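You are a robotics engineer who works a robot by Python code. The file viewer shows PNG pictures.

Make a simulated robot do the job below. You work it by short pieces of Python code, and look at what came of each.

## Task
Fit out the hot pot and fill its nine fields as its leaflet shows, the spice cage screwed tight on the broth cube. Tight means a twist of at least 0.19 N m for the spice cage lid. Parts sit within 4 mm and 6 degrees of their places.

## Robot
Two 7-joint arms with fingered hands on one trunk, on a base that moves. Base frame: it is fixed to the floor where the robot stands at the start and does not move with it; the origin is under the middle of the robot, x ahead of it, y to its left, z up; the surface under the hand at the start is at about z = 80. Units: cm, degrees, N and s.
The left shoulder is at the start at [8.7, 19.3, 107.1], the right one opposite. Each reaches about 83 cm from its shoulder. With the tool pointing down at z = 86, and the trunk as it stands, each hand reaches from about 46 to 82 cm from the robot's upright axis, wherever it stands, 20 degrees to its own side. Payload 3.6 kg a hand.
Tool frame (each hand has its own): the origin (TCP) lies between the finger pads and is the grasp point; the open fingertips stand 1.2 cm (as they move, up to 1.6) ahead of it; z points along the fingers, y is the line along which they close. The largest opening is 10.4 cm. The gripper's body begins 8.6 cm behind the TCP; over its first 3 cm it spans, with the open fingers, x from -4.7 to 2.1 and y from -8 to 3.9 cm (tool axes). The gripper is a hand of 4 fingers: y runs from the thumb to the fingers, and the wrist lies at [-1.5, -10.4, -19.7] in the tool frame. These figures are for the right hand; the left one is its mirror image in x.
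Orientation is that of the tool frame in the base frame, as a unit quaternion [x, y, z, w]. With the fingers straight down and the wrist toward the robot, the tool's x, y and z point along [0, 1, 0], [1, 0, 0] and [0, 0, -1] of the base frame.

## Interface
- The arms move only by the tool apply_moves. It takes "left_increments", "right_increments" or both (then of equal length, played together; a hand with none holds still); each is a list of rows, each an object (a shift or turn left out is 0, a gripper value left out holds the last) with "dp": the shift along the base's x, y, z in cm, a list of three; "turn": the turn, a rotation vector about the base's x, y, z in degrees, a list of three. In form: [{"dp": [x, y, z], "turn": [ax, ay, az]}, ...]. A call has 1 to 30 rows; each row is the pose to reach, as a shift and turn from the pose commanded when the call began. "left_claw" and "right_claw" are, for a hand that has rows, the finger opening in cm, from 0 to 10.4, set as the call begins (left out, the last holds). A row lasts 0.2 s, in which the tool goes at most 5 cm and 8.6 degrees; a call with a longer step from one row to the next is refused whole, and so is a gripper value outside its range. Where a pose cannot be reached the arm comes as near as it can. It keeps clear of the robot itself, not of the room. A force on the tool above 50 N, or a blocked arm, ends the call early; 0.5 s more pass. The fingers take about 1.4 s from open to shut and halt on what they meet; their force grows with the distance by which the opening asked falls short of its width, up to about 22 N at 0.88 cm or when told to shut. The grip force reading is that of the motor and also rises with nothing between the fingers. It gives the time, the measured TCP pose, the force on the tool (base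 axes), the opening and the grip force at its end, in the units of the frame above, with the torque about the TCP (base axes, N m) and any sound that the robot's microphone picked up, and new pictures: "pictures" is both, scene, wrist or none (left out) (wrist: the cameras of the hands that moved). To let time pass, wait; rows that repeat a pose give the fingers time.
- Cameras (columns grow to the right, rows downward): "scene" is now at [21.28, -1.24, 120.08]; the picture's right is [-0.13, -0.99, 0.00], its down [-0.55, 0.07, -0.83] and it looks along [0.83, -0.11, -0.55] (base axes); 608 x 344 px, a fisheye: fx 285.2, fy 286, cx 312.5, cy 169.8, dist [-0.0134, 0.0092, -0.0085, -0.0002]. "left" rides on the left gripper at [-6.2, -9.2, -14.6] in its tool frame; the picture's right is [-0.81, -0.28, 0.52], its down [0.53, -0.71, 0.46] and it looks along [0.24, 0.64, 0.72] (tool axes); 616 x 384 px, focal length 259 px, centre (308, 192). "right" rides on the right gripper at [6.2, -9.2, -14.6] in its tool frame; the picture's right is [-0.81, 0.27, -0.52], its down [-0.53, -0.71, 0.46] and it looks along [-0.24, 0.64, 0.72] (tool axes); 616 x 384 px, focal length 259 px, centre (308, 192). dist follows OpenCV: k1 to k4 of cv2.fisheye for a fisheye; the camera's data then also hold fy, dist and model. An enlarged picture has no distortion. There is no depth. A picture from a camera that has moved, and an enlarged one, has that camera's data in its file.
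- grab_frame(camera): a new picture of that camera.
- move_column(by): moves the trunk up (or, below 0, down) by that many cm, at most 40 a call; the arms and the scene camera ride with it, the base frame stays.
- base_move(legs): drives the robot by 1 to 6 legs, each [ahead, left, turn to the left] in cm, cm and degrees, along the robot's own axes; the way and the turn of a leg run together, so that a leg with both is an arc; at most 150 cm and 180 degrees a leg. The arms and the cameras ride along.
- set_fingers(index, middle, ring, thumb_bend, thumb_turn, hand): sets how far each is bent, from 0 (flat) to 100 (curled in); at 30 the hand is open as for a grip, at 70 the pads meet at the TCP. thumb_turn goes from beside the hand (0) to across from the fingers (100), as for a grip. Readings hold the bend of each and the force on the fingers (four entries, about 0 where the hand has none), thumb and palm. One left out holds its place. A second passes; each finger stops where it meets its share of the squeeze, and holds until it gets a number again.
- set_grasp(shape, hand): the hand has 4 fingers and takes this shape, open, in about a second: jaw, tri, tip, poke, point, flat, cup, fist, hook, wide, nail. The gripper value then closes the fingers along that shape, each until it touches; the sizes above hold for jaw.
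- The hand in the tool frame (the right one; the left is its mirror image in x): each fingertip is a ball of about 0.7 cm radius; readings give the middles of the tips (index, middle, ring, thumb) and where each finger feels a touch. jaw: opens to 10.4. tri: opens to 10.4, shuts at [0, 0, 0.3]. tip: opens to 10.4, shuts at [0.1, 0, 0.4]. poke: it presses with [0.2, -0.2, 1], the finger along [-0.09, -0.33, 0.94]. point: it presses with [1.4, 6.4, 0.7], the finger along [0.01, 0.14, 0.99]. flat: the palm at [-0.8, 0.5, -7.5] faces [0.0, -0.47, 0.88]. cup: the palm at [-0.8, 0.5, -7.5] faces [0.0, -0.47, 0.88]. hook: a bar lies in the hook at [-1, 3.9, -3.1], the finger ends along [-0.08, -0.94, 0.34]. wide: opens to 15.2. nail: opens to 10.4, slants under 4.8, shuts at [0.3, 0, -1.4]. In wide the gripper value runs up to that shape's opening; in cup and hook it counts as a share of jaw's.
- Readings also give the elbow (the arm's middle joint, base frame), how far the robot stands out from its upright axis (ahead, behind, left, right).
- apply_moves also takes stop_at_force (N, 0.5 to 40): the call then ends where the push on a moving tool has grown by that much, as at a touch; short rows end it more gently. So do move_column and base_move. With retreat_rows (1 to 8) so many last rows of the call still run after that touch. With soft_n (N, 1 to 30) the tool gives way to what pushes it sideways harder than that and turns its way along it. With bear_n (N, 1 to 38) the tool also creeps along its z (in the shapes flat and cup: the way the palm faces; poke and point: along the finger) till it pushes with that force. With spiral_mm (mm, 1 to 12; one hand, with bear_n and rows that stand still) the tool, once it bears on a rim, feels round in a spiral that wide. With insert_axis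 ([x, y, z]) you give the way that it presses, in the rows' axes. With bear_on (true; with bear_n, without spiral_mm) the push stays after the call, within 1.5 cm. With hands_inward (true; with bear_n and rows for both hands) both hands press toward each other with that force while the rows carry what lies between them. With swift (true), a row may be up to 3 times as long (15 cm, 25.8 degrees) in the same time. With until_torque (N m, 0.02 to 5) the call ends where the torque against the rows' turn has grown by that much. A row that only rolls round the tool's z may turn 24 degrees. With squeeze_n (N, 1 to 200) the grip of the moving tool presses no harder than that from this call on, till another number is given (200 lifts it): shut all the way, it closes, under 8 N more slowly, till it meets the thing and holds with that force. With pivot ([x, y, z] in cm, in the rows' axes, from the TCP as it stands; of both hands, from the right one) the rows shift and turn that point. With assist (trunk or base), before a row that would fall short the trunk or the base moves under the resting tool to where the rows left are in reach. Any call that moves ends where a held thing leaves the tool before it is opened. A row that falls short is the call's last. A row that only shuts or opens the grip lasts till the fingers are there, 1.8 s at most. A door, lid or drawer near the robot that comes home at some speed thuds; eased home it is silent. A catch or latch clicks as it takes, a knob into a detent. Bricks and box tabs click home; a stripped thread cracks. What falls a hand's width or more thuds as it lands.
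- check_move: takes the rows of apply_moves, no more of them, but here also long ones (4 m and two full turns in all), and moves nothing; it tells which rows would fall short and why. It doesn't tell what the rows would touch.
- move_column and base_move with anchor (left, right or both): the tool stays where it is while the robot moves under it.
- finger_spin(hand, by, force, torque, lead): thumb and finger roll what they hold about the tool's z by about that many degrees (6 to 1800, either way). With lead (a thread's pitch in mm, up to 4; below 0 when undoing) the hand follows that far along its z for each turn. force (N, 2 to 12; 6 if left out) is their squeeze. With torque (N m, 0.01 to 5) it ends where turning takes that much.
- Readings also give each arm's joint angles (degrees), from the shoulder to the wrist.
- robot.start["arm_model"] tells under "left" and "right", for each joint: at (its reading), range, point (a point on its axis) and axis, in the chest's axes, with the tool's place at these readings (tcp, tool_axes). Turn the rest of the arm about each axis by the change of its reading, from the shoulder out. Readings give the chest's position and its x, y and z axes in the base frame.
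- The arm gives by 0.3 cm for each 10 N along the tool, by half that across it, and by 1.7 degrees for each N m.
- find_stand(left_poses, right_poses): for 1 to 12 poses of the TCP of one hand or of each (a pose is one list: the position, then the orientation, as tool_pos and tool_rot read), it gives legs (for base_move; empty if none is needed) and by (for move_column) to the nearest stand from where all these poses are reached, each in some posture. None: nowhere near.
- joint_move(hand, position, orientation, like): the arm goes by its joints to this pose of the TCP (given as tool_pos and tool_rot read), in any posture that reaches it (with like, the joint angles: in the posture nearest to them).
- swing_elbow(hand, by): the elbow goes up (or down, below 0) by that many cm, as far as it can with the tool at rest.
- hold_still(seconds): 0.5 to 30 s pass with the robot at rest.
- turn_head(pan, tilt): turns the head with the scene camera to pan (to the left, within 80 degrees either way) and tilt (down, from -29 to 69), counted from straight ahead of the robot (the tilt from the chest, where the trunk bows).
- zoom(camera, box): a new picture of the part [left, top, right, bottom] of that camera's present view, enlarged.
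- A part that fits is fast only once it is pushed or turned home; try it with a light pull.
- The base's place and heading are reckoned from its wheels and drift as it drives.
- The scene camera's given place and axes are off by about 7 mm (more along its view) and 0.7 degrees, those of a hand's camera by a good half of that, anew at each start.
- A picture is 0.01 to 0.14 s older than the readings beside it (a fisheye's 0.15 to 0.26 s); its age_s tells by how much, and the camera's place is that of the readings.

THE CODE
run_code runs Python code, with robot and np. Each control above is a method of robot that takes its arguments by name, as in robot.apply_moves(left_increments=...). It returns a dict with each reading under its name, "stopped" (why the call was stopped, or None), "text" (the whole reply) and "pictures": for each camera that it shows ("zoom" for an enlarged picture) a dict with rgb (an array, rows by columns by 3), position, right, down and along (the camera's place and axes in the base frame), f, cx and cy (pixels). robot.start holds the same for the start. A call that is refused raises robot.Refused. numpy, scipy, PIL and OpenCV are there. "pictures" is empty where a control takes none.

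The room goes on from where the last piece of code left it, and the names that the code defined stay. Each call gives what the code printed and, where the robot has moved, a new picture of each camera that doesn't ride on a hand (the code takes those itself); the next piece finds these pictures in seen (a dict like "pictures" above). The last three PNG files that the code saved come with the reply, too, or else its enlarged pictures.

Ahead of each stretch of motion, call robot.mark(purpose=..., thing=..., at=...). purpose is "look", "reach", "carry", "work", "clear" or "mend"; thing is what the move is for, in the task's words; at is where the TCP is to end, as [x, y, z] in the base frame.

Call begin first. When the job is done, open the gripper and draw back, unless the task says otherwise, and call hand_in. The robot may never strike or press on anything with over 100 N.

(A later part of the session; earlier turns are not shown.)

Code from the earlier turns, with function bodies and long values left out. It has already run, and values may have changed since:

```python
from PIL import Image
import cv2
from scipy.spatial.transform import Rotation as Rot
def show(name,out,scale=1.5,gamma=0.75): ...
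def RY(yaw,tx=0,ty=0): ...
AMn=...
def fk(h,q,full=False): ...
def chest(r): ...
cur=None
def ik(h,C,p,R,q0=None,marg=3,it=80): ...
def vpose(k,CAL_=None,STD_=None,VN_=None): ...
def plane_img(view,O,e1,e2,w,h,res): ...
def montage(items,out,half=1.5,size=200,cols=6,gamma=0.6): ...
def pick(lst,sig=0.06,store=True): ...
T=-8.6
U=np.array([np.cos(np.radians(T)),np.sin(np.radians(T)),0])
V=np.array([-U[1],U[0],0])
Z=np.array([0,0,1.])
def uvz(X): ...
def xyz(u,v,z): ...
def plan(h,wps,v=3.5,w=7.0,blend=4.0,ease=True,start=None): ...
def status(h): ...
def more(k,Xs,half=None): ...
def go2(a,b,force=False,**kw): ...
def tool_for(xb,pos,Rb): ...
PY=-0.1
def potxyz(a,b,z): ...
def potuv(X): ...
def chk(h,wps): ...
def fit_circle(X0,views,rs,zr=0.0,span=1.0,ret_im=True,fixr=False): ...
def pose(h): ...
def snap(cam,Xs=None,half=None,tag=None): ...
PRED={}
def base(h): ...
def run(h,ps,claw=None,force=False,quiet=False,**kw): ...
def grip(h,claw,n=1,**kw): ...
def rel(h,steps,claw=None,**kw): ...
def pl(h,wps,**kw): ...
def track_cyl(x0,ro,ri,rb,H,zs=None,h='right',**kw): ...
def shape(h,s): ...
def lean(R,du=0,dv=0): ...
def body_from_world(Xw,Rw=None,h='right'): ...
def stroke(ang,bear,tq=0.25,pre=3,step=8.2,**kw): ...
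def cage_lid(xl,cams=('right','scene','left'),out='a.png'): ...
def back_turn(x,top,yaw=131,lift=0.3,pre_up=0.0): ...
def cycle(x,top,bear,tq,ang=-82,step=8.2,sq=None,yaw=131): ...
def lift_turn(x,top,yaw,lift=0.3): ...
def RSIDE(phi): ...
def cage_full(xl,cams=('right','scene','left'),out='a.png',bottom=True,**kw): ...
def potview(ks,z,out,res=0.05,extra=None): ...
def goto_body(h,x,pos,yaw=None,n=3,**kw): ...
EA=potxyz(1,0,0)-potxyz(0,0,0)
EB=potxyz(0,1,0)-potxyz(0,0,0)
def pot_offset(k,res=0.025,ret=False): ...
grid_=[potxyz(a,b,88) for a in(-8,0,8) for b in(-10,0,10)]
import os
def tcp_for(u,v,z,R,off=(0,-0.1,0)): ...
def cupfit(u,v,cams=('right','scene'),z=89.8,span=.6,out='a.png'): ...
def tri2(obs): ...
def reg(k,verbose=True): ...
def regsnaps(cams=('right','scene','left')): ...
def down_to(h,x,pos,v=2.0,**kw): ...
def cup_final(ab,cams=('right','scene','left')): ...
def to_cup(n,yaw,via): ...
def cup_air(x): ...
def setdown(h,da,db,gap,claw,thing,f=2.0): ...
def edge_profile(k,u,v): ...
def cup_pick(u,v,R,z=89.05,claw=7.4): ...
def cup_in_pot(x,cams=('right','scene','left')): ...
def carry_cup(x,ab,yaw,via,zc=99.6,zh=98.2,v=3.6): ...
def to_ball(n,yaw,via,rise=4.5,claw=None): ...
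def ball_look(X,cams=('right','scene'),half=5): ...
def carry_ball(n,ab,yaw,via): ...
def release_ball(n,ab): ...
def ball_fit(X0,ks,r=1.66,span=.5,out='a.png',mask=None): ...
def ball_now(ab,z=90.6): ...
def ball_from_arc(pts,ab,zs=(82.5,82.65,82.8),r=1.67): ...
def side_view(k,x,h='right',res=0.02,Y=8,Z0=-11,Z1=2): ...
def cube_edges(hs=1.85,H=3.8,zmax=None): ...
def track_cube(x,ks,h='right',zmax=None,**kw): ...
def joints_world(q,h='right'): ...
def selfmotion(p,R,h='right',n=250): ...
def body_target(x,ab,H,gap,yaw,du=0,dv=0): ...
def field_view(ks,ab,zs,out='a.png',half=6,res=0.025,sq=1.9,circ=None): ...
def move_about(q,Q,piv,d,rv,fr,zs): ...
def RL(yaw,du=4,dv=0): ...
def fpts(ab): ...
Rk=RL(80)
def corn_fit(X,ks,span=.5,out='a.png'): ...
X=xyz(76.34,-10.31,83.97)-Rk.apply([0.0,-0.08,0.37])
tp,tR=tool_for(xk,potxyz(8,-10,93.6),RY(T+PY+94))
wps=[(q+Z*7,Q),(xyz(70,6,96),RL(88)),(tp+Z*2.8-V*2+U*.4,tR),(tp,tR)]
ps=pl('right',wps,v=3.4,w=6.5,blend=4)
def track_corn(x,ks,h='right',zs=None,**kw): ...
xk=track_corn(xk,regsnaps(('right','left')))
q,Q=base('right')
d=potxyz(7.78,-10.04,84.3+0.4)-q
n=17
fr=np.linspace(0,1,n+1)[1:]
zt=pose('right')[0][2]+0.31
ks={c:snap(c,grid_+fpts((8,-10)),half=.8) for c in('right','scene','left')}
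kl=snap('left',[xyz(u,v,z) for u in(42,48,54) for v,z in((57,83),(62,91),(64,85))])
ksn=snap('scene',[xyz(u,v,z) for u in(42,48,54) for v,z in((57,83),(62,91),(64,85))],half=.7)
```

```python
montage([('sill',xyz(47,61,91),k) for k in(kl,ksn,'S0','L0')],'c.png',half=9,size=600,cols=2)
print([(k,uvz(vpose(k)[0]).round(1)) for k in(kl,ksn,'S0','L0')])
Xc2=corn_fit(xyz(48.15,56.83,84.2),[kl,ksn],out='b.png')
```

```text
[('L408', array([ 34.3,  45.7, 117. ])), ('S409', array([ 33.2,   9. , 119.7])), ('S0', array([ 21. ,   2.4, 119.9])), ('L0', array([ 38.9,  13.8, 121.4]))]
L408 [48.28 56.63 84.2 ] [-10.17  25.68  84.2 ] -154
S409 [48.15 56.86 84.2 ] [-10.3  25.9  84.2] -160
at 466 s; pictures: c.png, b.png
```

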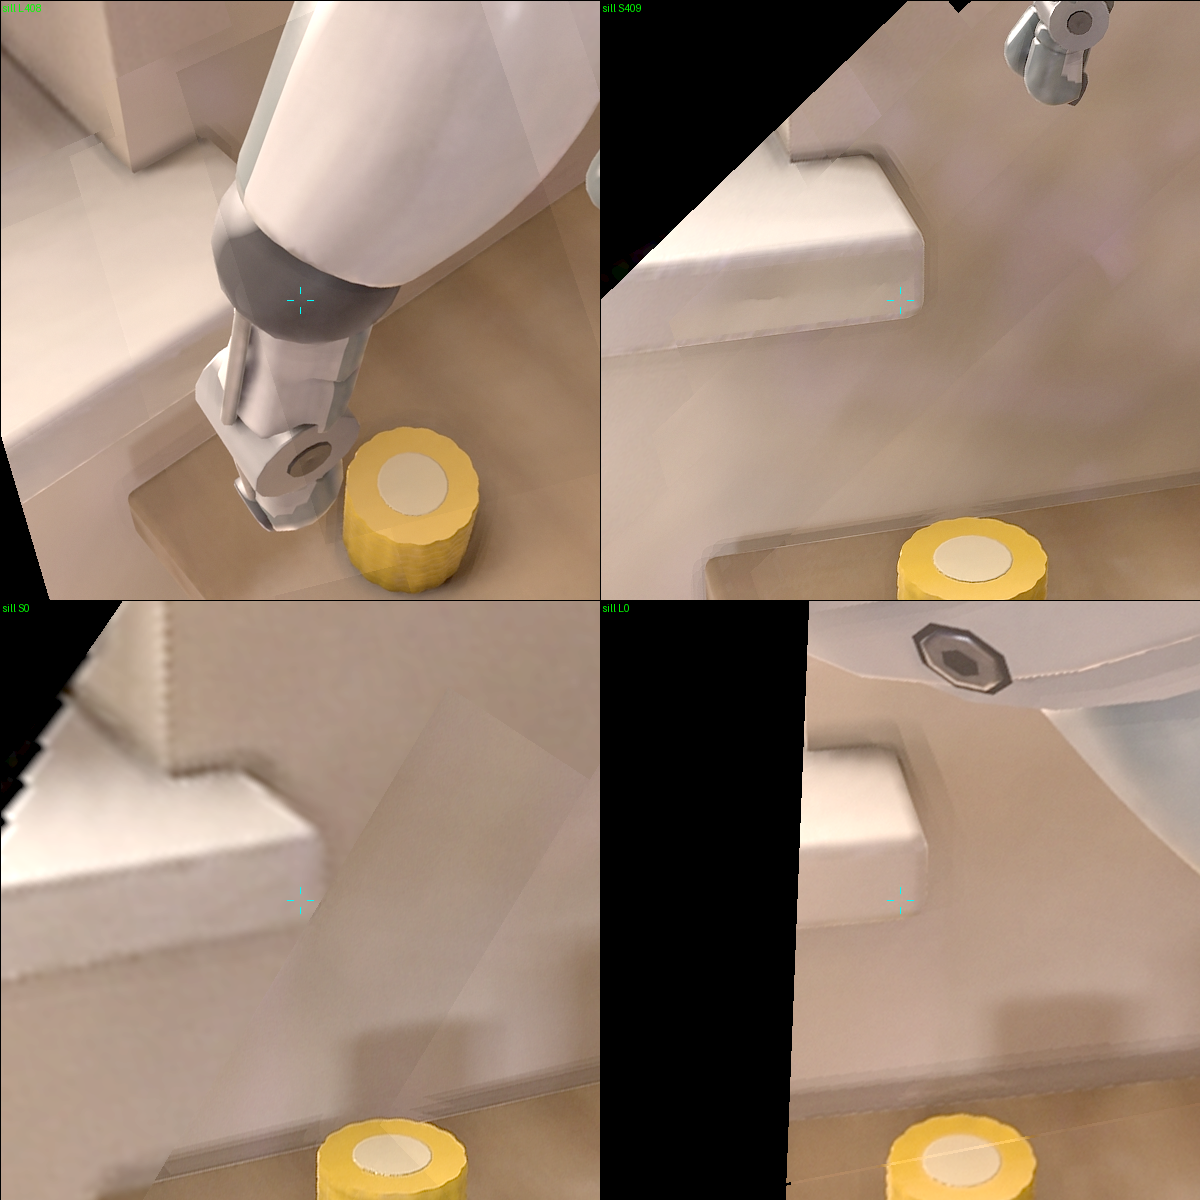

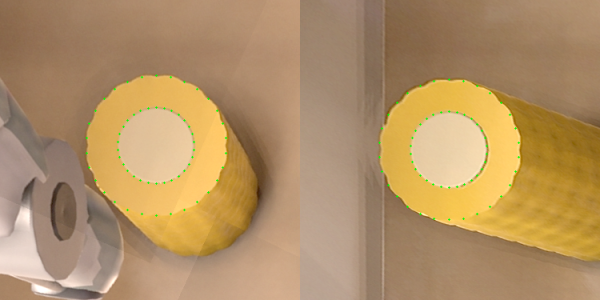

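```python
for name,pts in(('reveal corner',[(133,170),(791,161),(172,777),(807,750)]),('sill end at wall',[(203,140),(872,155),(243,768),(896,750)]),('front top corner',[(921,235),(318,835),(925,842)]),('front bottom corner',[(921,316),(318,918),(923,912)])):
    X,e=tri2(pick(pts,store=False));print(name,uvz(X),e)
# front edges as lines along u
def line_u(pts):
    A=[];b=[]
    for o in pick(pts,store=False):
        c,R=vpose(o[1]);c=uvz(c);d=uvz(R@o[2]);n=np.array([-d[2],d[1]]);n/=np.linalg.norm(n);A.append(n);b.append(n@c[1:])
    return np.linalg.lstsq(np.array(A),np.array(b),rcond=None)[0]
print('bottom edge v,z',line_u([(22,502),(195,386),(610,356),(880,321)]),'top edge',line_u([(5,455),(215,325),(640,275),(890,240)]))
status('left')
```

```text
reveal corner [45.01 66.51 93.38] [0.1, 0.09, 0.09, 0.04]
sill end at wall [47.62 66.52 93.2 ] [0.07, 0.12, 0.14, 0.2]
front top corner [47.77 61.34 92.84] [0.07, 0.03, 0.09]
front bottom corner [47.84 61.63 90.02] [0.02, 0.05, 0.05]
bottom edge v,z [60.84 90.45] top edge [60.6  93.17]
t=466.4 left uvz=[ 43.85  52.08 102.03] yaw-T=-0.01 ztilt(u,v)=[-0.09  0.03] F=[-0.4, 0.8, 0.8] Tq=[0.0, 0.01, -0.01] gap=7.54 grip=0.1 ff=[0.0, 0.0, 0.0, 0.1, 0.1, 0.0] stopped=None
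   tips [[-0.87, 4.45, 0.43], [0.93, 4.43, 0.44], [2.45, -0.7, -5.44], [-0.06, -4.5, 0.27]] q [103.8, 65.2, -40.5, 109.2, 87.9, -85.9, 6.7] elbow [  9.1   53.91 106.39] trunk [-32.1, 21.5]
   >> ['left_mean force: [0.03, 0.0, -0.13]', 'right_mean force: [0.1, -0.15, 0.34]', "right joints allow a turn about the tool's z of: [80.0, -170.0]"]
at 466 s; pictures: none, as the robot has not moved
```

```python
C=chest(cur);ql=np.array(cur['left_joint angles'],float)
def RLL(yaw,ln): return Rot.from_euler('z',yaw,degrees=True)*lean(RY(T+0),dv=ln)
def predict(h,X,R,q0):
    rg=AMn[h]['rg'];mid=rg.mean(1);hw=(rg[:,1]-rg[:,0])/2;q=np.array(q0,float)
    for i in range(150):
        q,e=ik(h,C,X,R,q,marg=0,it=30)
        t,Rr,pts,axs=fk(h,q,True);J=np.r_[np.cross(axs,t-pts).T,20*axs.T];n=np.linalg.svd(J)[2][-1];g=((q-mid)/hw**2)@n
        if abs(g)<2e-5: break
        q=q-n*np.clip(g*2500,-3,3)
    return q,e
print('now',predict('left',*pose('left'),ql)[0].round(0),ql,joints_world(predict('left',*pose('left'),ql)[0],'left')[0][3].round(0))
XC=xyz(48.17,56.85,83.95)
for name,X_,yaws in(('pick',XC,(-20,0,20,40)),('pick+11',XC+Z*11,(0,20)),('place',potxyz(-8,10,84.3),(-90,-70,70,90)),('place+11',potxyz(-8,10,95.3),(-90,-45,45,90))):
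    for yaw in yaws:
        q_,e=predict('left',X_,RLL(yaw,14),ql);J,t=joints_world(q_,'left');print(name,yaw,q_.round(0),round(e,2),'elbow',J[3].round(0),'fore',J[4].round(0),'wrist',J[5].round(0))
for y0,y1 in((0,-90),(20,-90),(20,90),(40,90)):
    print(y0,y1,chk('left',[(XC+Z*11,RLL(y0,14)),(XC,RLL(y0,14)),(XC+Z*11,RLL(y0,14)),(potxyz(-8,10,95),RLL(y1,14)),(potxyz(-8,10,84.3),RLL(y1,14))]))
```

```text
now [ 97.  60. -30. 109.  84. -92.   6.] [103.8  65.2 -40.5 109.2  87.9 -85.9   6.7] [ 11.  54. 104.]
pick -20 [ 74.  57. -33. 100.  73. -67. -31.] 0.01 elbow [10. 52. 97.] fore [18. 55. 98.] wrist [ 37.  57. 103.]
pick 0 [ 74.  56. -35. 107.  56. -69.  -3.] 0.01 elbow [10. 52. 96.] fore [19. 54. 98.] wrist [ 38.  54. 103.]
pick 20 [ 74.  52. -36. 110.  40. -81.  20.] 0.01 elbow [12. 51. 95.] fore [21. 52. 97.] wrist [ 39.  50. 103.]
pick 40 [ 75.  44. -36. 109.  26. -96.  36.] 0.0 elbow [15. 50. 93.] fore [25. 51. 95.] wrist [ 42.  48. 103.]
pick+11 0 [ 90.  56. -34. 107.  64. -84.  -2.] 0.01 elbow [ 12.  53. 100.] fore [ 21.  55. 105.] wrist [ 38.  54. 114.]
pick+11 20 [ 91.  52. -36. 110.  50. -94.  19.] 0.01 elbow [ 15.  53. 100.] fore [ 23.  54. 104.] wrist [ 39.  50. 114.]
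place -90 [ 87.  41. -44.  93.  99. -92. -85.] 0.0 elbow [19. 50. 96.] fore [29. 52. 97.] wrist [ 47.  51. 104.]
place -70 [ 83.  46. -43. 103.  92. -80. -64.] 0.01 elbow [16. 51. 96.] fore [25. 52. 97.] wrist [ 44.  50. 104.]
place 70 [ 114.   30.  -89.  110.   52. -116.  106.] 0.0 elbow [ 28.  49. 105.] fore [ 37.  44. 104.] wrist [ 50.  30. 104.]
place 90 [ 122.   25.  -97.  100.   67. -116.  125.] 0.0 elbow [ 31.  48. 108.] fore [ 40.  44. 106.] wrist [ 54.  31. 104.]
place+11 -90 [  99.   39.  -42.   93.  106. -101.  -75.] 0.0 elbow [ 22.  51. 101.] fore [ 31.  53. 105.] wrist [ 47.  51. 115.]
place+11 -45 [ 95.  49. -42. 114.  86. -81. -27.] 0.01 elbow [ 16.  53. 101.] fore [ 25.  52. 105.] wrist [ 41.  46. 115.]
place+11 45 [ 118.   36.  -73.  120.   54. -116.   77.] 0.0 elbow [ 26.  51. 107.] fore [ 33.  46. 110.] wrist [ 45.  31. 115.]
place+11 90 [ 141.   24. -101.  100.   83. -116.  122.] 0.0 elbow [ 30.  47. 117.] fore [ 39.  43. 117.] wrist [ 54.  31. 115.]
0 -90 every row is in reach
20 -90 every row is in reach
20 90 every row is in reach
40 90 every row is in reach
at 466 s; pictures: scene
```

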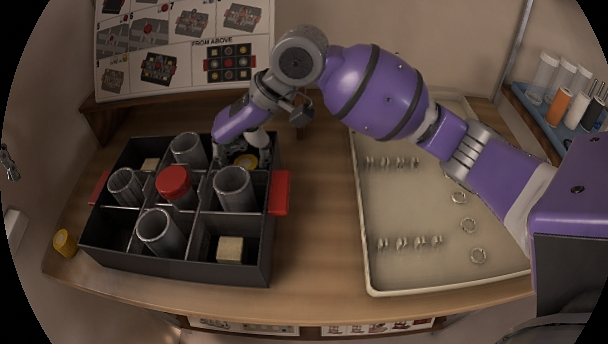

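```python
Rk2=RLL(5,14);Xk2=xyz(48.19,56.8,83.58)-Rk2.apply([0.0,-0.1,0.37])
robot.mark(purpose='reach',thing='corn',at=[float(a) for a in Xk2])
shape('left','tip')
q,Q=pose('right');RESTR=(xyz(63,4,99),RY(T+85))
b=[(q+Z*d,Q) for d in(0.4,1.4,3.2)]+plan('right',[(q+Z*10.5,Q),RESTR],start=(q+Z*3.2,Q),v=3.0,w=7,blend=4)
hov=Xk2-Rk2.apply([0,0,4.0])
a=plan('left',[(hov-Rk2.apply([0,0,6]),Rk2),(hov,Rk2)],v=1.5,w=3,blend=4)
n=max(len(a),len(b));a+=[a[-1]]*(n-len(a));b+=[b[-1]]*(n-len(b));print(n,[np.round(uvz(p_[0]),1).tolist() for p_ in a[::2]])
go2(a,b,left_claw=6.0);PRED.clear()
kl=snap('left',[xyz(48.17,56.85,84)]+[xyz(47,61,91)],half=.8);ksn=snap('scene',[xyz(48.17,56.85,84),xyz(47,61,91),xyz(47,57,94)],half=.7)
Xc2=corn_fit(xyz(48.17,56.85,84.2),[kl,ksn],out='b.png')
montage([('sill',xyz(47,59,91),k) for k in(kl,ksn)],'c.png',half=12,size=550,cols=2)
```

```text
t=467.2 left uvz=[ 43.85  52.08 102.03] yaw-T=-0.00 ztilt(u,v)=[-0.09  0.03] F=[0.5, -0.4, -0.7] Tq=[-0.03, 0.0, 0.0] gap=9.53 grip=0.0 ff=[0.1, 0.0, 0.0, 0.0, 0.0, 0.0] stopped=None
   tips [[-0.03, 5.66, 0.28], [0.96, -0.35, -4.42], [2.45, -0.7, -5.44], [0.06, -5.9, 0.2]] q [103.8, 65.2, -40.5, 109.2, 87.9, -85.9, 6.7] elbow [  9.1   53.91 106.39] trunk [-32.1, 21.5]
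13 [[44.2, 52.2, 101.4], [45.5, 52.9, 99.1], [46.8, 53.5, 96.8], [48.0, 54.1, 94.4], [48.5, 54.8, 91.8], [48.4, 55.4, 89.1], [48.4, 55.8, 87.8]]
t=470.5 left uvz=[48.36 55.85 87.94] yaw-T=5.11 ztilt(u,v)=[-1.2  13.89] F=[0.0, 0.7, -0.3] Tq=[-0.02, 0.02, 0.03] gap=5.9 grip=0.0 ff=[0.1, 0.1, 0.1, 0.0, 0.0, 0.0] stopped=None
   tips [[0.06, 3.69, 0.41], [0.89, -0.39, -4.77], [2.45, -0.7, -5.44], [0.05, -3.82, 0.33]] q [89.3, 61.3, -50.4, 110.8, 57.3, -70.5, 10.8] elbow [  9.86  53.83 101.28] trunk [-32.1, 21.5]
   >> ["left joints allow a turn about the tool's z of: [180.0, -150.0]", "right joints allow a turn about the tool's z of: [160.0, -170.0]"]
t=470.5 right uvz=[63.13  4.09 98.87] yaw-T=85.05 ztilt(u,v)=[-0.07 -0.32] F=[0.8, 1.0, -0.3] Tq=[0.03, 0.0, -0.05] gap=4.36 grip=0.1 ff=[0.0, 0.1, 0.1, 0.0, 0.0, 0.0] stopped=None
   tips [[0.0, 2.92, 0.42], [-0.82, -0.37, -4.69], [-2.51, -0.66, -5.57], [0.04, -3.08, 0.31]] q [69.1, 70.6, -6.1, 126.5, 99.4, -87.9, -5.1] elbow [ 56.56 -28.92 101.86] trunk [-32.1, 21.5]
   >> ["left joints allow a turn about the tool's z of: [180.0, -150.0]", "right joints allow a turn about the tool's z of: [160.0, -170.0]"]
L410 [48.25 56.76 84.2 ] [-10.21  25.81  84.2 ] -149
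S411 [48.15 56.84 84.2 ] [-10.3   25.89  84.2 ] -157
at 471 s; pictures: scene, b.png, c.png
```

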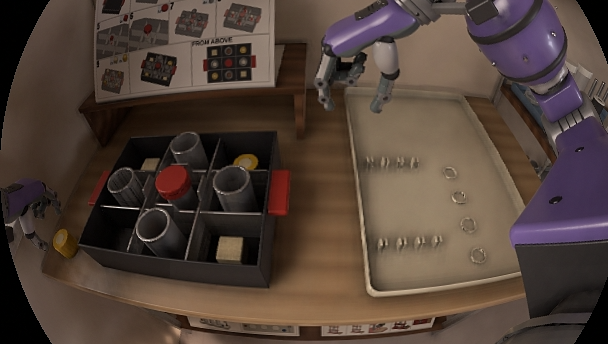

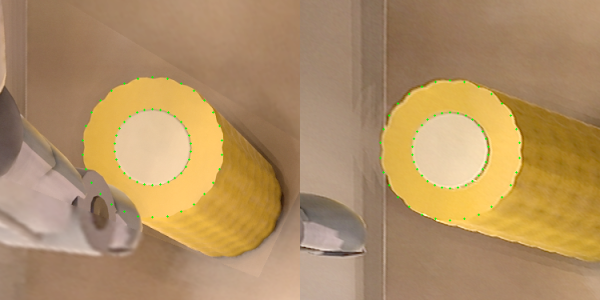

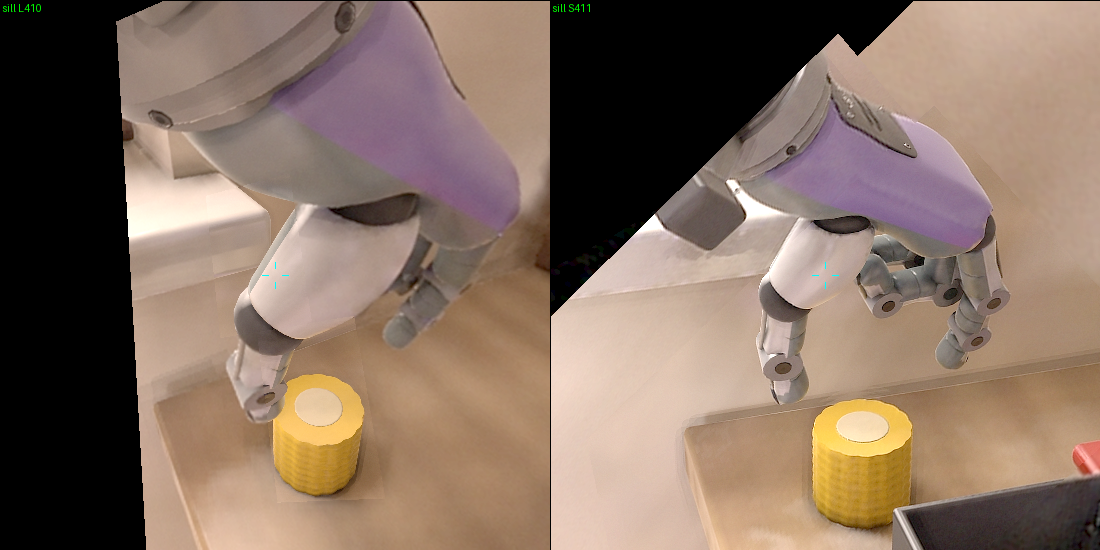

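```python
Xk2=xyz(48.23,56.78,83.58)-Rk2.apply([0.03,-0.1,0.37])
q,Q=base('left');d=Xk2-q
run('left',[(q+d*s,Q) for s in(.1,.22,.34,.46,.58,.7,.82,.93,1)],stop_at_force=3)
assert cur['stopped'] is None
grip('left',0,n=1,squeeze_n=7)
xk=body_from_world(xyz(48.23,56.78,84.2),RY(T+5),h='left');print(xk)
xk=track_corn(xk,{c:snap(c) for c in('left','scene')},h='left')
```

```text
t=472.8 left uvz=[48.25 56.79 83.81] yaw-T=5.10 ztilt(u,v)=[-1.21 13.9 ] F=[-0.3, 0.7, 0.6] Tq=[0.03, 0.04, -0.01] gap=5.9 grip=0.1 ff=[0.0, 0.0, 0.0, 0.0, 0.0, 0.1] stopped=None
   tips [[0.06, 3.69, 0.41], [0.89, -0.39, -4.77], [2.45, -0.7, -5.44], [0.05, -3.82, 0.33]] q [85.4, 61.7, -53.0, 108.3, 54.3, -63.9, 10.5] elbow [  9.16  52.91 100.36] trunk [-32.1, 21.5]
   >> ["left joints allow a turn about the tool's z of: [180.0, -80.0]"]
t=474.1 left uvz=[48.25 56.78 83.82] yaw-T=5.11 ztilt(u,v)=[-1.21 13.89] F=[0.3, 0.6, 0.1] Tq=[0.01, 0.0, 0.0] gap=4.09 grip=6.8 ff=[4.0, 0.0, 0.0, 0.0, 4.0, 0.0] stopped=None
   tips [[0.01, 2.6, 0.36], [0.93, -0.35, -4.87], [2.55, -0.76, -5.72], [-0.01, -2.9, 0.3]] q [85.4, 61.7, -53.0, 108.3, 54.3, -63.9, 10.5] elbow [  9.16  52.91 100.36] trunk [-32.1, 21.5]
   >> ['left_mean force: [-0.2, 0.0, 0.04]', 'left_touch: [[-0.1, 2.12, 0.38], -, -, [0.11, -2.28, 0.22]]', 'right_mean force: [-0.01, -0.17, -0.06]', "left joints allow a turn about the tool's z of: [180.0, -80.0]"]
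[  0.1   -0.02  -0.37   0.02 -14.09   0.12]
t 474.1 x [  0.08  -0.13  -0.48   0.3  -14.34   0.12] scores [-190, -190, -190, -190, -190, -190]
   top [-10.33  25.77  84.31] bottom [-10.35  25.75  80.36]
at 474 s; pictures: scene, a.png
```

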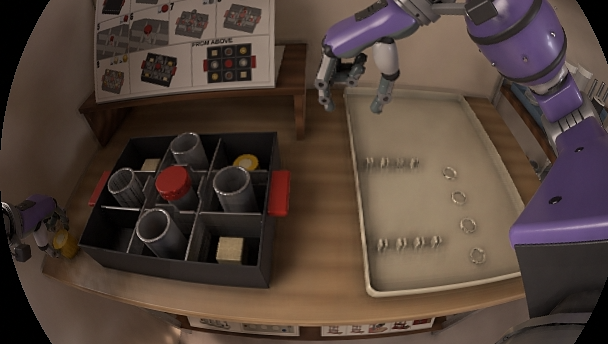

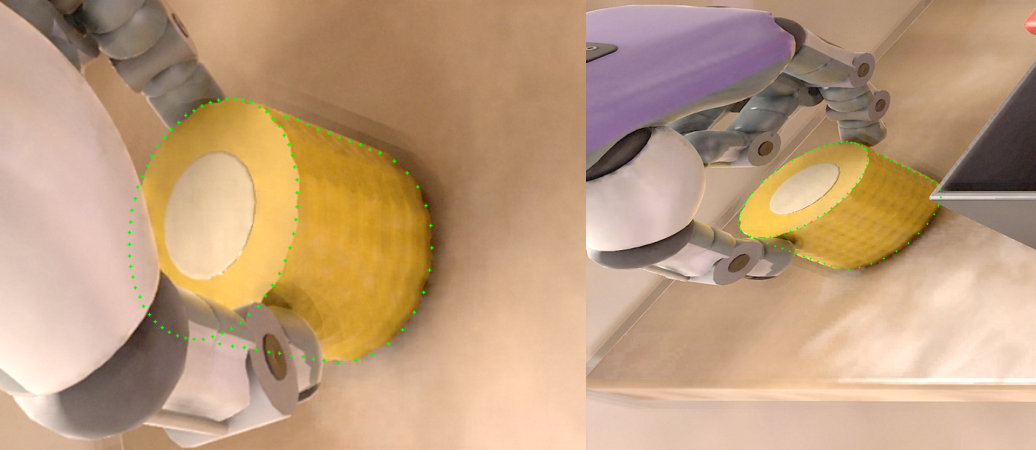

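```python
xk=np.array([0.08,-0.12,-0.4,0.2,-14.2,0.1])
q,Q=base('left')
tp,tR=tool_for(xk,potxyz(-8,10,93.4),RY(T+PY-92))
robot.mark(purpose='carry',thing='corn',at=[float(a) for a in tp-Z*(93.4-84.6)])
wps=[(q-Q.apply([0,0,5]),Q),(xyz(49,52.8,94.8),RLL(-18,14)),(xyz(50.2,43,95.3),RLL(-78,14)),(tp,tR)]
print(chk('left',wps+[(tp-Z*9,tR)]))
ps=pl('left',wps,v=2.4,w=7.5,blend=3);print(len(ps),[np.round(potuv(p_[0]),1).tolist() for p_ in ps])
run('left',ps)
ks=regsnaps(('left','scene'))
xk=track_corn(xk,ks,h='left')
```

```text
every row is in reach
17 [[-10.1, 25.5, 85.0], [-10.1, 24.9, 87.2], [-10.0, 24.2, 89.4], [-9.8, 23.4, 91.4], [-9.6, 22.5, 93.3], [-9.4, 21.6, 94.7], [-9.3, 20.4, 94.9], [-9.1, 19.2, 94.9], [-9.0, 18.0, 95.0], [-8.8, 16.9, 95.1], [-8.7, 15.7, 95.1], [-8.5, 14.5, 95.2], [-8.4, 13.3, 95.2], [-8.2, 12.1, 95.1], [-8.1, 11.0, 94.2], [-8.0, 10.2, 93.4], [-8.0, 9.9, 93.0]]
t=477.9 left uvz=[50.55 40.84 92.91] yaw-T=-92.23 ztilt(u,v)=[14.09 -0.5 ] F=[-1.4, -0.1, -0.6] Tq=[0.0, 0.0, 0.0] gap=3.79 grip=7.2 ff=[6.3, 0.1, 0.1, 0.0, 6.3, 0.0] stopped=None
   tips [[0.01, 2.6, 0.36], [0.93, -0.14, -5.92], [2.48, -0.44, -6.62], [-0.01, -2.9, 0.3]] q [100.3, 42.2, -49.5, 92.7, 108.6, -95.2, -79.9] elbow [ 20.88  52.13 101.11] trunk [-32.1, 21.5]
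   >> ['left_touch: [[0.07, 2.12, 0.36], -, -, [0.08, -2.26, 0.3]]', "left joints allow a turn about the tool's z of: [110.0, -220.0]"]
  L414 a [-0.04]  L414 b [-0.04]
  S415 a [0.01, 0.04]  S415 b [0.04, 0.04, 0.06, 0.06]
t 477.9 x [  0.17  -0.15  -0.36  -0.11 -14.2    0.1 ] scores [-156, -156, -156, -156, -156, -156]
   top [-7.79 10.03 93.3 ] bottom [-7.79 10.03 89.35]
at 478 s; pictures: scene, a.png
```

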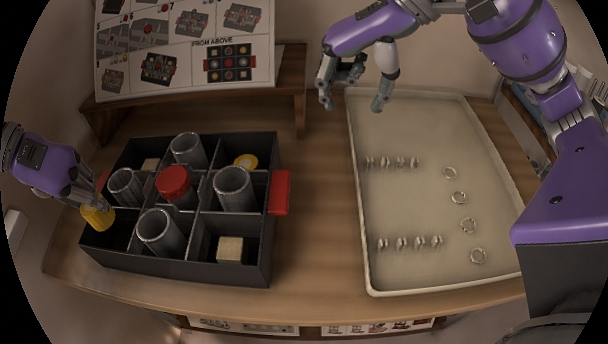

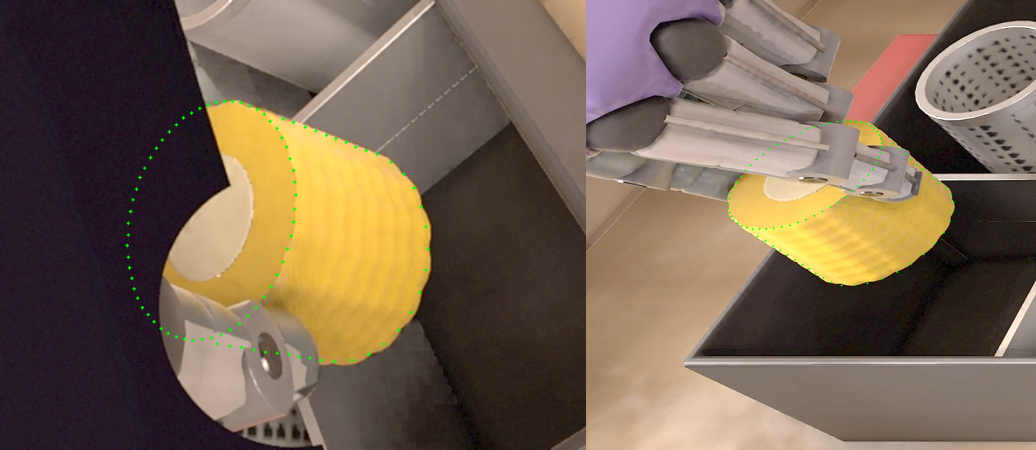

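```python
q,Q=base('left');print(potuv(q))
d=potxyz(-8.07,9.88,84.22+0.4)-q
n=17;fr=np.linspace(0,1,n+1)[1:]
run('left',[(q+d*[min(1,3*s),min(1,3*s),s],Q) for s in fr],stop_at_force=2.5)
ks={c:snap(c,grid_+fpts((-8,10)),half=.8) for c in('left','scene','right')}
for k in ks.values(): reg(k)
zt=pose('left')[0][2]+0.39
field_view(list(ks.values()),(-8,10),[88.1,87.2,zt],circ=[1.19,2.19])
corn_fit(potxyz(-8,10,zt),[ks['left'],ks['scene']],out='b.png');
```

```text
[-7.95  9.88 92.97]
t=481.7 left uvz=[50.46 40.76 84.52] yaw-T=-92.06 ztilt(u,v)=[14.14 -0.49] F=[0.0, 0.3, -0.1] Tq=[0.01, -0.02, -0.01] gap=3.79 grip=7.1 ff=[6.2, 0.0, 0.0, 0.0, 6.3, 0.0] stopped=None
   tips [[0.01, 2.6, 0.36], [0.93, -0.14, -5.92], [2.48, -0.44, -6.62], [-0.01, -2.9, 0.3]] q [90.7, 43.0, -51.0, 92.7, 102.9, -89.1, -86.9] elbow [18.94 51.06 97.27] trunk [-32.1, 21.5]
   >> ['left_touch: [[-0.02, 2.14, 0.38], -, -, [0.08, -2.39, 0.27]]', "left joints allow a turn about the tool's z of: [120.0, -160.0]"]
  L416 a []  L416 b []
  S417 a [0.01, 0.01]  S417 b [0.04, 0.01, 0.04, 0.06]
  R418 a [-0.01, 0.06, -0.01, 0.06]  R418 b [0.09, 0.06]
L416 [50.47 40.89 84.91] [-7.96  9.94 84.91] -131
S417 [50.51 40.95 84.91] [-7.91  9.99 84.91] -84
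at 482 s; pictures: scene, a.png, b.png
```

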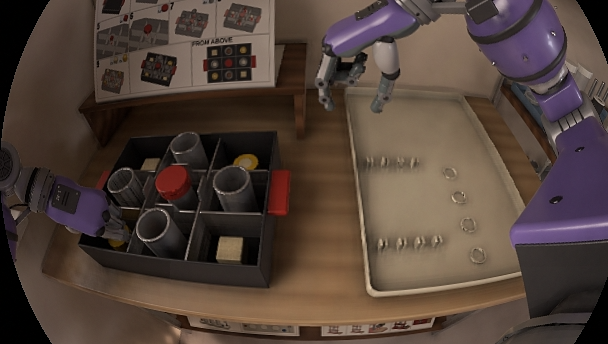

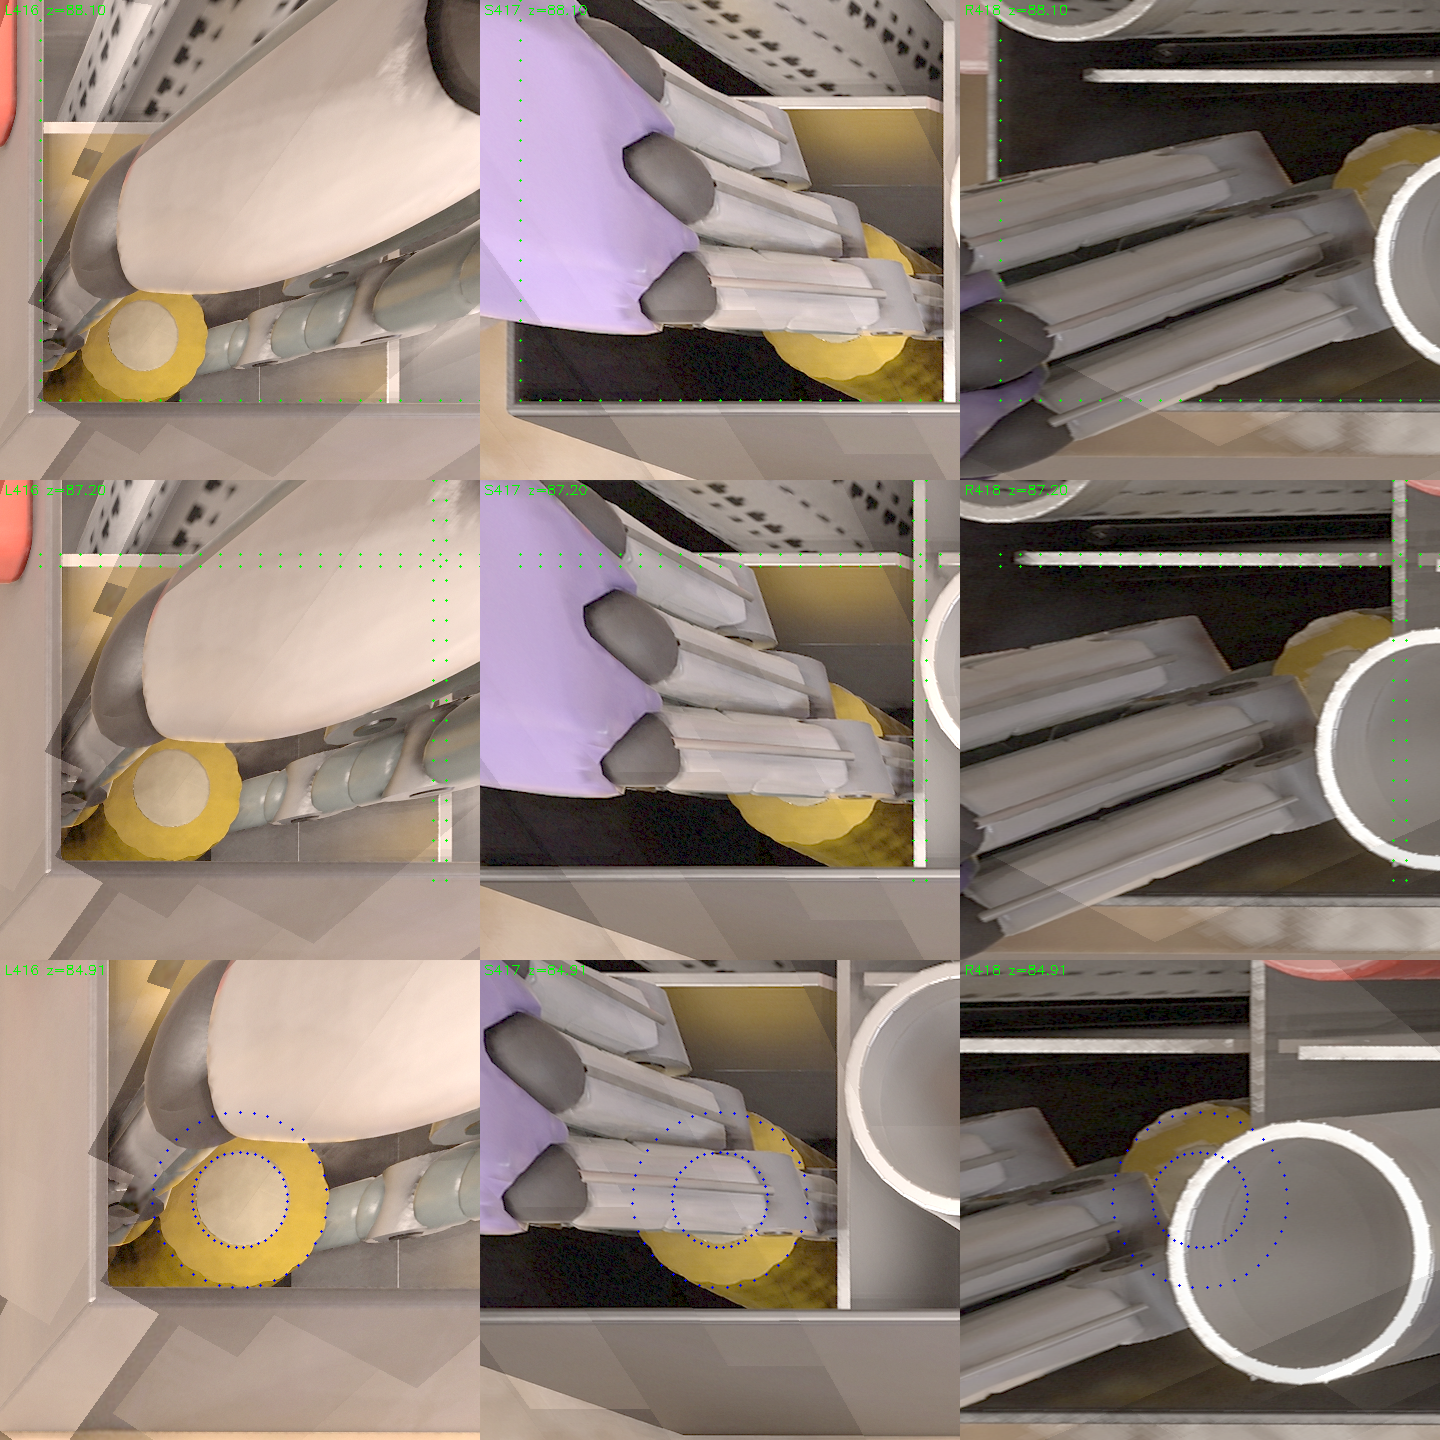

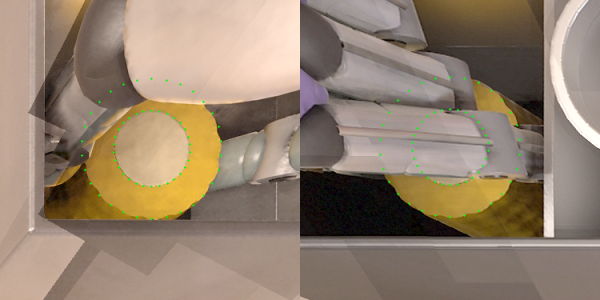

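```python
setdown('left',-0.06,0.0,0.32,4.45,'corn')
ks={c:snap(c,grid_+fpts((-8,10)),half=.8) for c in('left','scene')}
reg(ks['scene'])
corn_fit(potxyz(-8,10,84.6),[ks['left'],ks['scene']],out='b.png');
```

```text
t=482.9 left uvz=[50.43 40.81 84.42] yaw-T=-91.99 ztilt(u,v)=[14.12 -0.47] F=[-0.5, 0.2, 0.6] Tq=[-0.03, -0.03, -0.02] gap=3.79 grip=6.8 ff=[6.2, 0.0, 0.0, 0.1, 6.3, 0.1] stopped=stopped in row 4 (left hand): the force on the tool changed by as much as was asked; the commanded pose now lies on the row's line, as far along as the tool got
   tips [[-0.04, 2.49, 0.36], [0.93, -0.14, -5.92], [2.48, -0.44, -6.62], [0.1, -2.93, 0.3]] q [90.5, 43.0, -51.0, 92.7, 102.8, -88.9, -87.0] elbow [19.   51.07 97.46] trunk [-32.1, 21.5]
   >> ['left_touch: [[0.05, 2.03, 0.46], -, -, [0.07, -2.4, 0.31]]', "left joints allow a turn about the tool's z of: [120.0, -160.0]", "stopped in row 4 (left hand): the force on the tool changed by as much as was asked; the commanded pose now lies on the row's line, as far along as the tool got"]
t=484.1 left uvz=[50.32 40.89 84.3 ] yaw-T=-91.93 ztilt(u,v)=[14.17 -0.42] F=[0.4, -1.3, -0.6] Tq=[0.02, 0.0, 0.03] gap=4.41 grip=0.0 ff=[0.3, 0.0, 0.0, 0.0, 0.1, 0.0] stopped=None
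   tips [[-0.08, 2.97, 0.46], [0.94, -0.27, -5.51], [2.5, -0.68, -6.17], [0.13, -3.09, 0.29]] q [90.4, 43.1, -51.0, 92.9, 102.8, -88.9, -86.9] elbow [19.2  51.28 97.4 ] trunk [-32.1, 21.5]
   >> ['left_mean force: [0.1, 0.14, -0.02]', 'right_mean force: [0.05, 0.01, 0.01]', "left joints allow a turn about the tool's z of: [120.0, -160.0]"]
  S420 a [0.01, 0.01]  S420 b [0.04, 0.04, 0.06, 0.06]
L419 [50.4  40.89 84.6 ] [-8.03  9.93 84.6 ] -132
S420 [50.44 40.88 84.6 ] [-7.99  9.93 84.6 ] -84
at 484 s; pictures: scene, b.png
```

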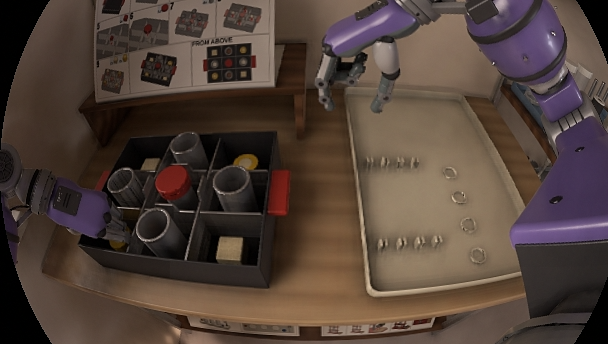

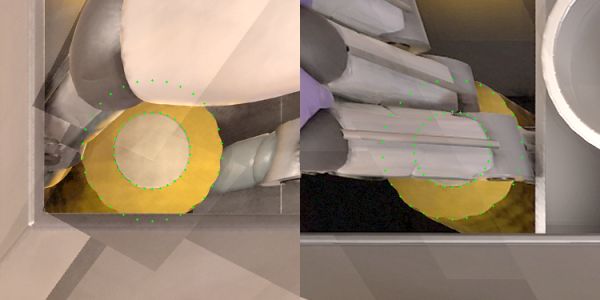

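```python
robot.mark(purpose='clear',thing='corn',at=[float(a) for a in xyz(44,51,103)])
PRED.clear()
rel('left',[(0,0.02,d) for d in(0.4,1.3,2.8,4.8,7.0,8.6)],quiet=True)
q,Q=base('left')
a=plan('left',[(q+Z*4+xyz(-1,1,0),RLL(-80,12)),(xyz(44,51,103),RY(T-8))],v=2.5,w=7.5,blend=3,start=(q,Q))
qr,Qr=pose('right');b=plan('right',[(qr+xyz(-2,-5,4),Qr)],v=0.8);b+=[b[-1]]*(len(a)-len(b))
go2(a,b,left_claw=9.5,right_claw=9.5);PRED.clear()
big=grid_+[potxyz(a_,b_,88) for a_ in(-12,12) for b_ in(-15,0,15)]+[potxyz(0,b_,88) for b_ in(-15,15)]
ks={c:snap(c,big,half=.8) for c in('scene','left','right')}
for k in ks.values(): reg(k)
show(ks['left'],'c.png',scale=2)
potview([ks['scene'],ks['left']],87.2,'a.png')
```

```text
t=488.7 left uvz=[ 44.11  50.99 103.25] yaw-T=-8.24 ztilt(u,v)=[0.52 0.05] F=[-0.2, 0.1, 0.2] Tq=[0.02, 0.02, -0.03] gap=9.48 grip=0.1 ff=[0.0, 0.1, 0.1, 0.0, 0.1, 0.1] stopped=None
   tips [[-0.01, 5.1, 0.54], [0.86, -0.38, -4.68], [2.53, -0.67, -5.49], [-0.02, -5.53, 0.34]] q [107.6, 64.8, -43.6, 107.4, 93.7, -85.2, -0.6] elbow [  9.42  54.11 106.89] trunk [-32.1, 21.5]
   >> ["left joints allow a turn about the tool's z of: [150.0, -190.0]", "right joints allow a turn about the tool's z of: [50.0, -130.0]"]
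t=488.7 right uvz=[ 61.19  -1.06 102.81] yaw-T=85.06 ztilt(u,v)=[-0.02 -0.42] F=[0.5, 0.2, 0.5] Tq=[-0.06, 0.02, -0.01] gap=9.51 grip=0.1 ff=[0.0, 0.0, 0.0, 0.0, 0.0, 0.0] stopped=None
   tips [[0.01, 5.3, 0.45], [-0.82, -0.37, -4.69], [-2.51, -0.66, -5.57], [0.03, -5.47, 0.28]] q [55.7, 74.3, 17.5, 127.6, 109.3, -94.5, -6.1] elbow [ 54.28 -31.43 103.25] trunk [-32.1, 21.5]
   >> ["left joints allow a turn about the tool's z of: [150.0, -190.0]", "right joints allow a turn about the tool's z of: [50.0, -130.0]"]
  S421 a [0.04, 0.01]  S421 b [0.04, 0.01, 0.06, 0.04]
  L422 a [0.14, 0.21]  L422 b [-0.09, -0.14, -0.06, -0.11]
  R423 a [0.09, 0.14, 0.06, 0.11]  R423 b [-0.19, -0.21]
at 489 s; pictures: scene, c.png, a.png
```

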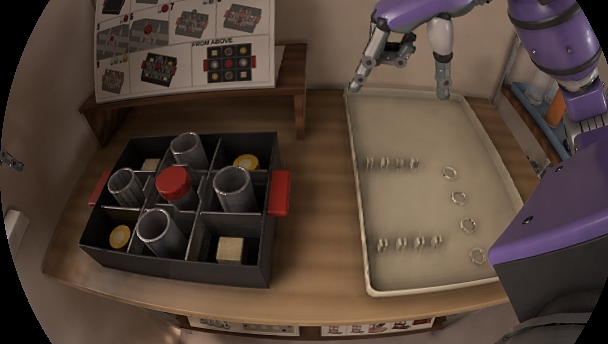

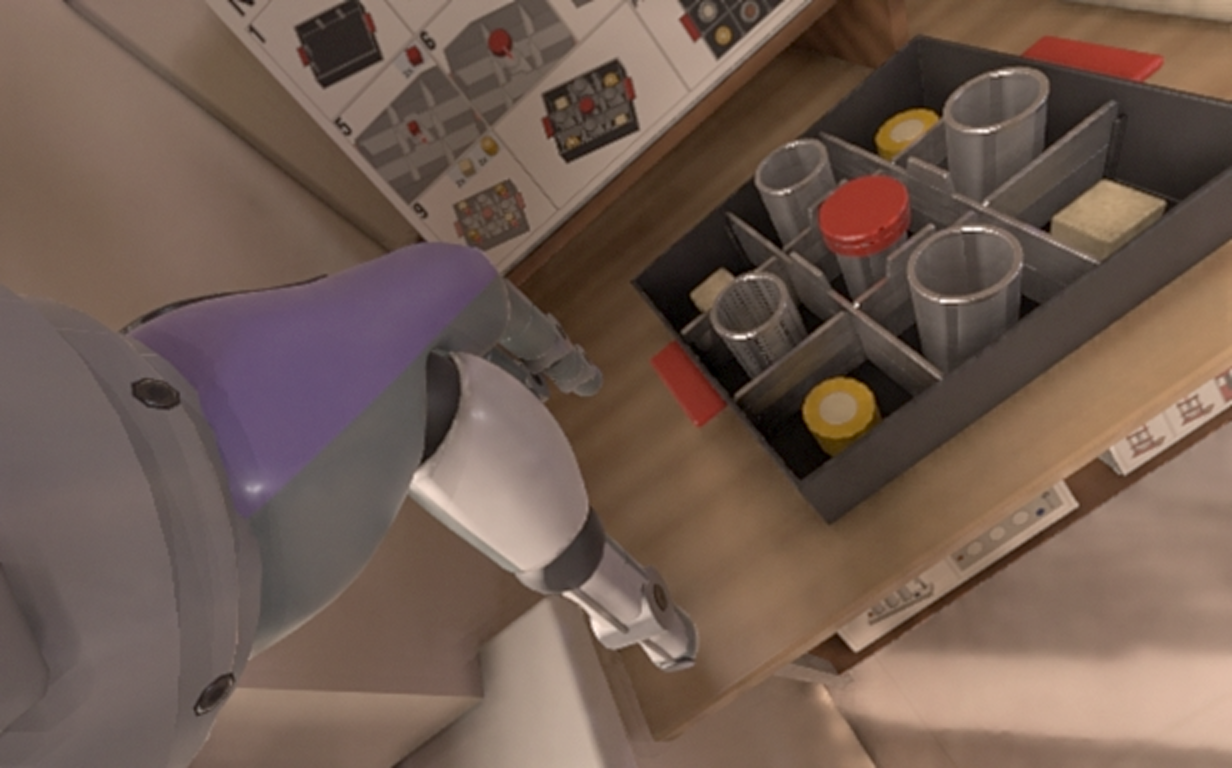

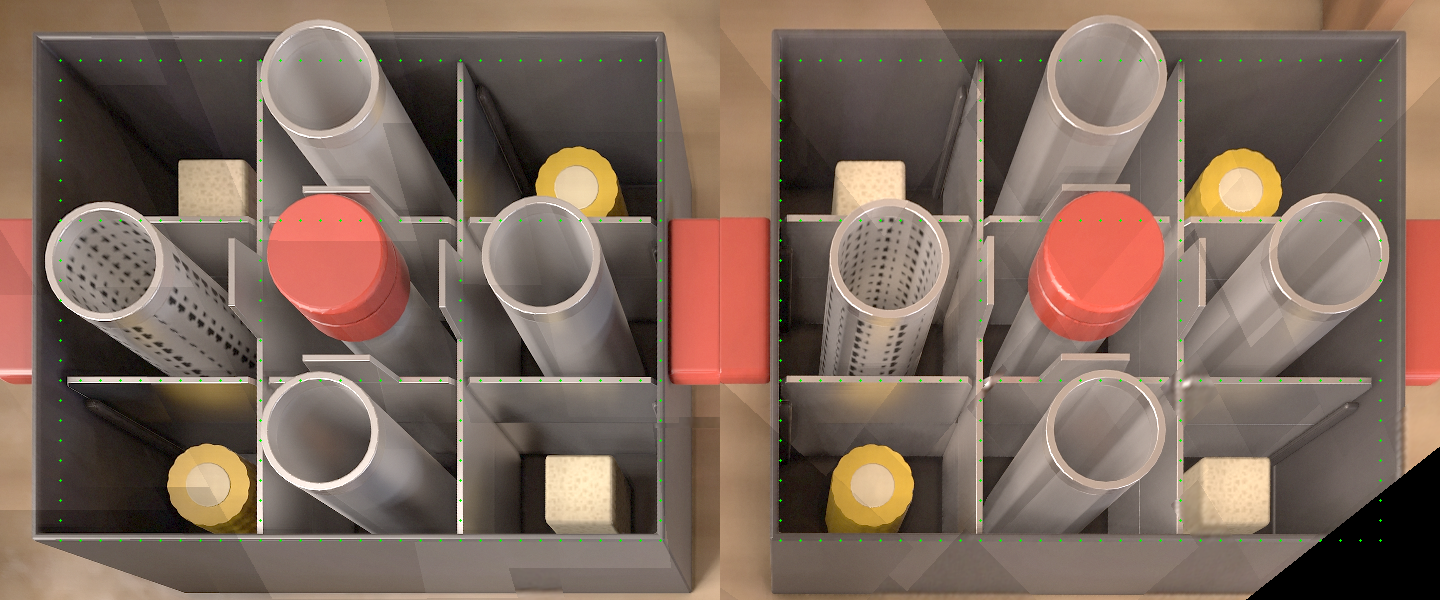

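```python
kk=[ks['scene'],ks['left']]
for k in kk: more(k,[potxyz(a_,b_,89.8 if 0 in(a_,b_) else 84.5) for a_ in(-8,0,8) for b_ in(-10,0,10)],half=.7)
ims=[]
for n,ab,z,rs in(('far cup',(8,0),89.78,[2.72,2.36]),('near cup',(-8,0),89.78,[2.72,2.36]),('left cup',(0,10),89.78,[2.72,2.36]),('right cup',(0,-10),89.78,[2.72,2.36]),('lid',(0,0),89.72,[2.73]),('corn FR',(8,-10),84.6,[1.19,2.19]),('corn NL',(-8,10),84.6,[1.19,2.19])):
    x,im,s=fit_circle(np.r_[uvz(potxyz(*ab,0))[:2],z],kk,rs,zr=.25,span=.45,fixr=True);P=potuv(xyz(*x[:3]));print(n,P,'off mm',round(10*np.linalg.norm(P[:2]-ab),1));ims.append(np.vstack(im))
Image.fromarray(np.hstack(ims)).resize((1680,480)).save('b.png')
# rim: both edges of its top face, at z=88.1
for k in kk:
    res=0.02;im,ok=plane_img(k,potxyz(-14,-17,88.1),EA,EB,28,34,res);g=np.log(im.astype(np.float32)+10).mean(2);g[~ok]=np.nan
    A=-14+(np.arange(g.shape[1])+.5)*res;B=-17+(np.arange(g.shape[0])+.5)*res
    def ed(prof,X,c):
        d=np.gradient(cv2.GaussianBlur(prof.reshape(-1,1),(0,0),1.5).ravel());i=np.where(abs(X-c)<.7)[0];e=np.abs(d[i]);pk=[j for j in range(1,len(i)-1) if e[j]>e[j-1] and e[j]>=e[j+1] and e[j]>.3*np.nanmax(e)]
        return [(round(float(X[i[j]]),2),round(float(d[i[j]]),2)) for j in pk]
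    print(k)
    for a_ in(-12.2,12.2): print('  a',ed(np.nanmedian(g[(abs(B)>6)&(abs(B)<13)],0),A,a_))
    for b_ in(-15.2,15.2): print('  b',ed(np.nanmedian(g[:,(A>5)&(A<11)],1),B,b_))
field_view(kk,(8,10),[84.42],out='a.png');field_view(kk,(-8,-10),[84.42],out='c.png')
Image.fromarray(np.vstack([np.array(Image.open('a.png')),np.array(Image.open('c.png'))])).save('a.png');os.remove('c.png')
```

```text
far cup [ 8.09  0.07 89.86] off mm 1.2
near cup [-8.06  0.1  89.81] off mm 1.2
left cup [-0.25  9.99 89.83] off mm 2.5
right cup [ -0.02 -10.09  89.84] off mm 0.9
lid [ 0.29  0.01 89.57] off mm 2.9
corn FR [ 8.01 -9.94 84.66] off mm 0.6
corn NL [-7.95  9.97 84.59] off mm 0.6
S421
  a [(-12.31, 0.1), (-12.05, -0.25)]
  a [(11.97, 0.07), (12.17, -0.05), (12.35, 0.09)]
  b [(-15.43, -0.07), (-15.07, -0.17)]
  b [(14.89, 0.03), (15.13, 0.08), (15.31, 0.03)]
L422
  a [(-12.05, -0.07)]
  a [(11.93, 0.03), (12.37, 0.07)]
  b [(-15.39, -0.13), (-14.97, -0.04)]
  b [(15.01, 0.25)]
at 489 s; pictures: b.png, a.png
```

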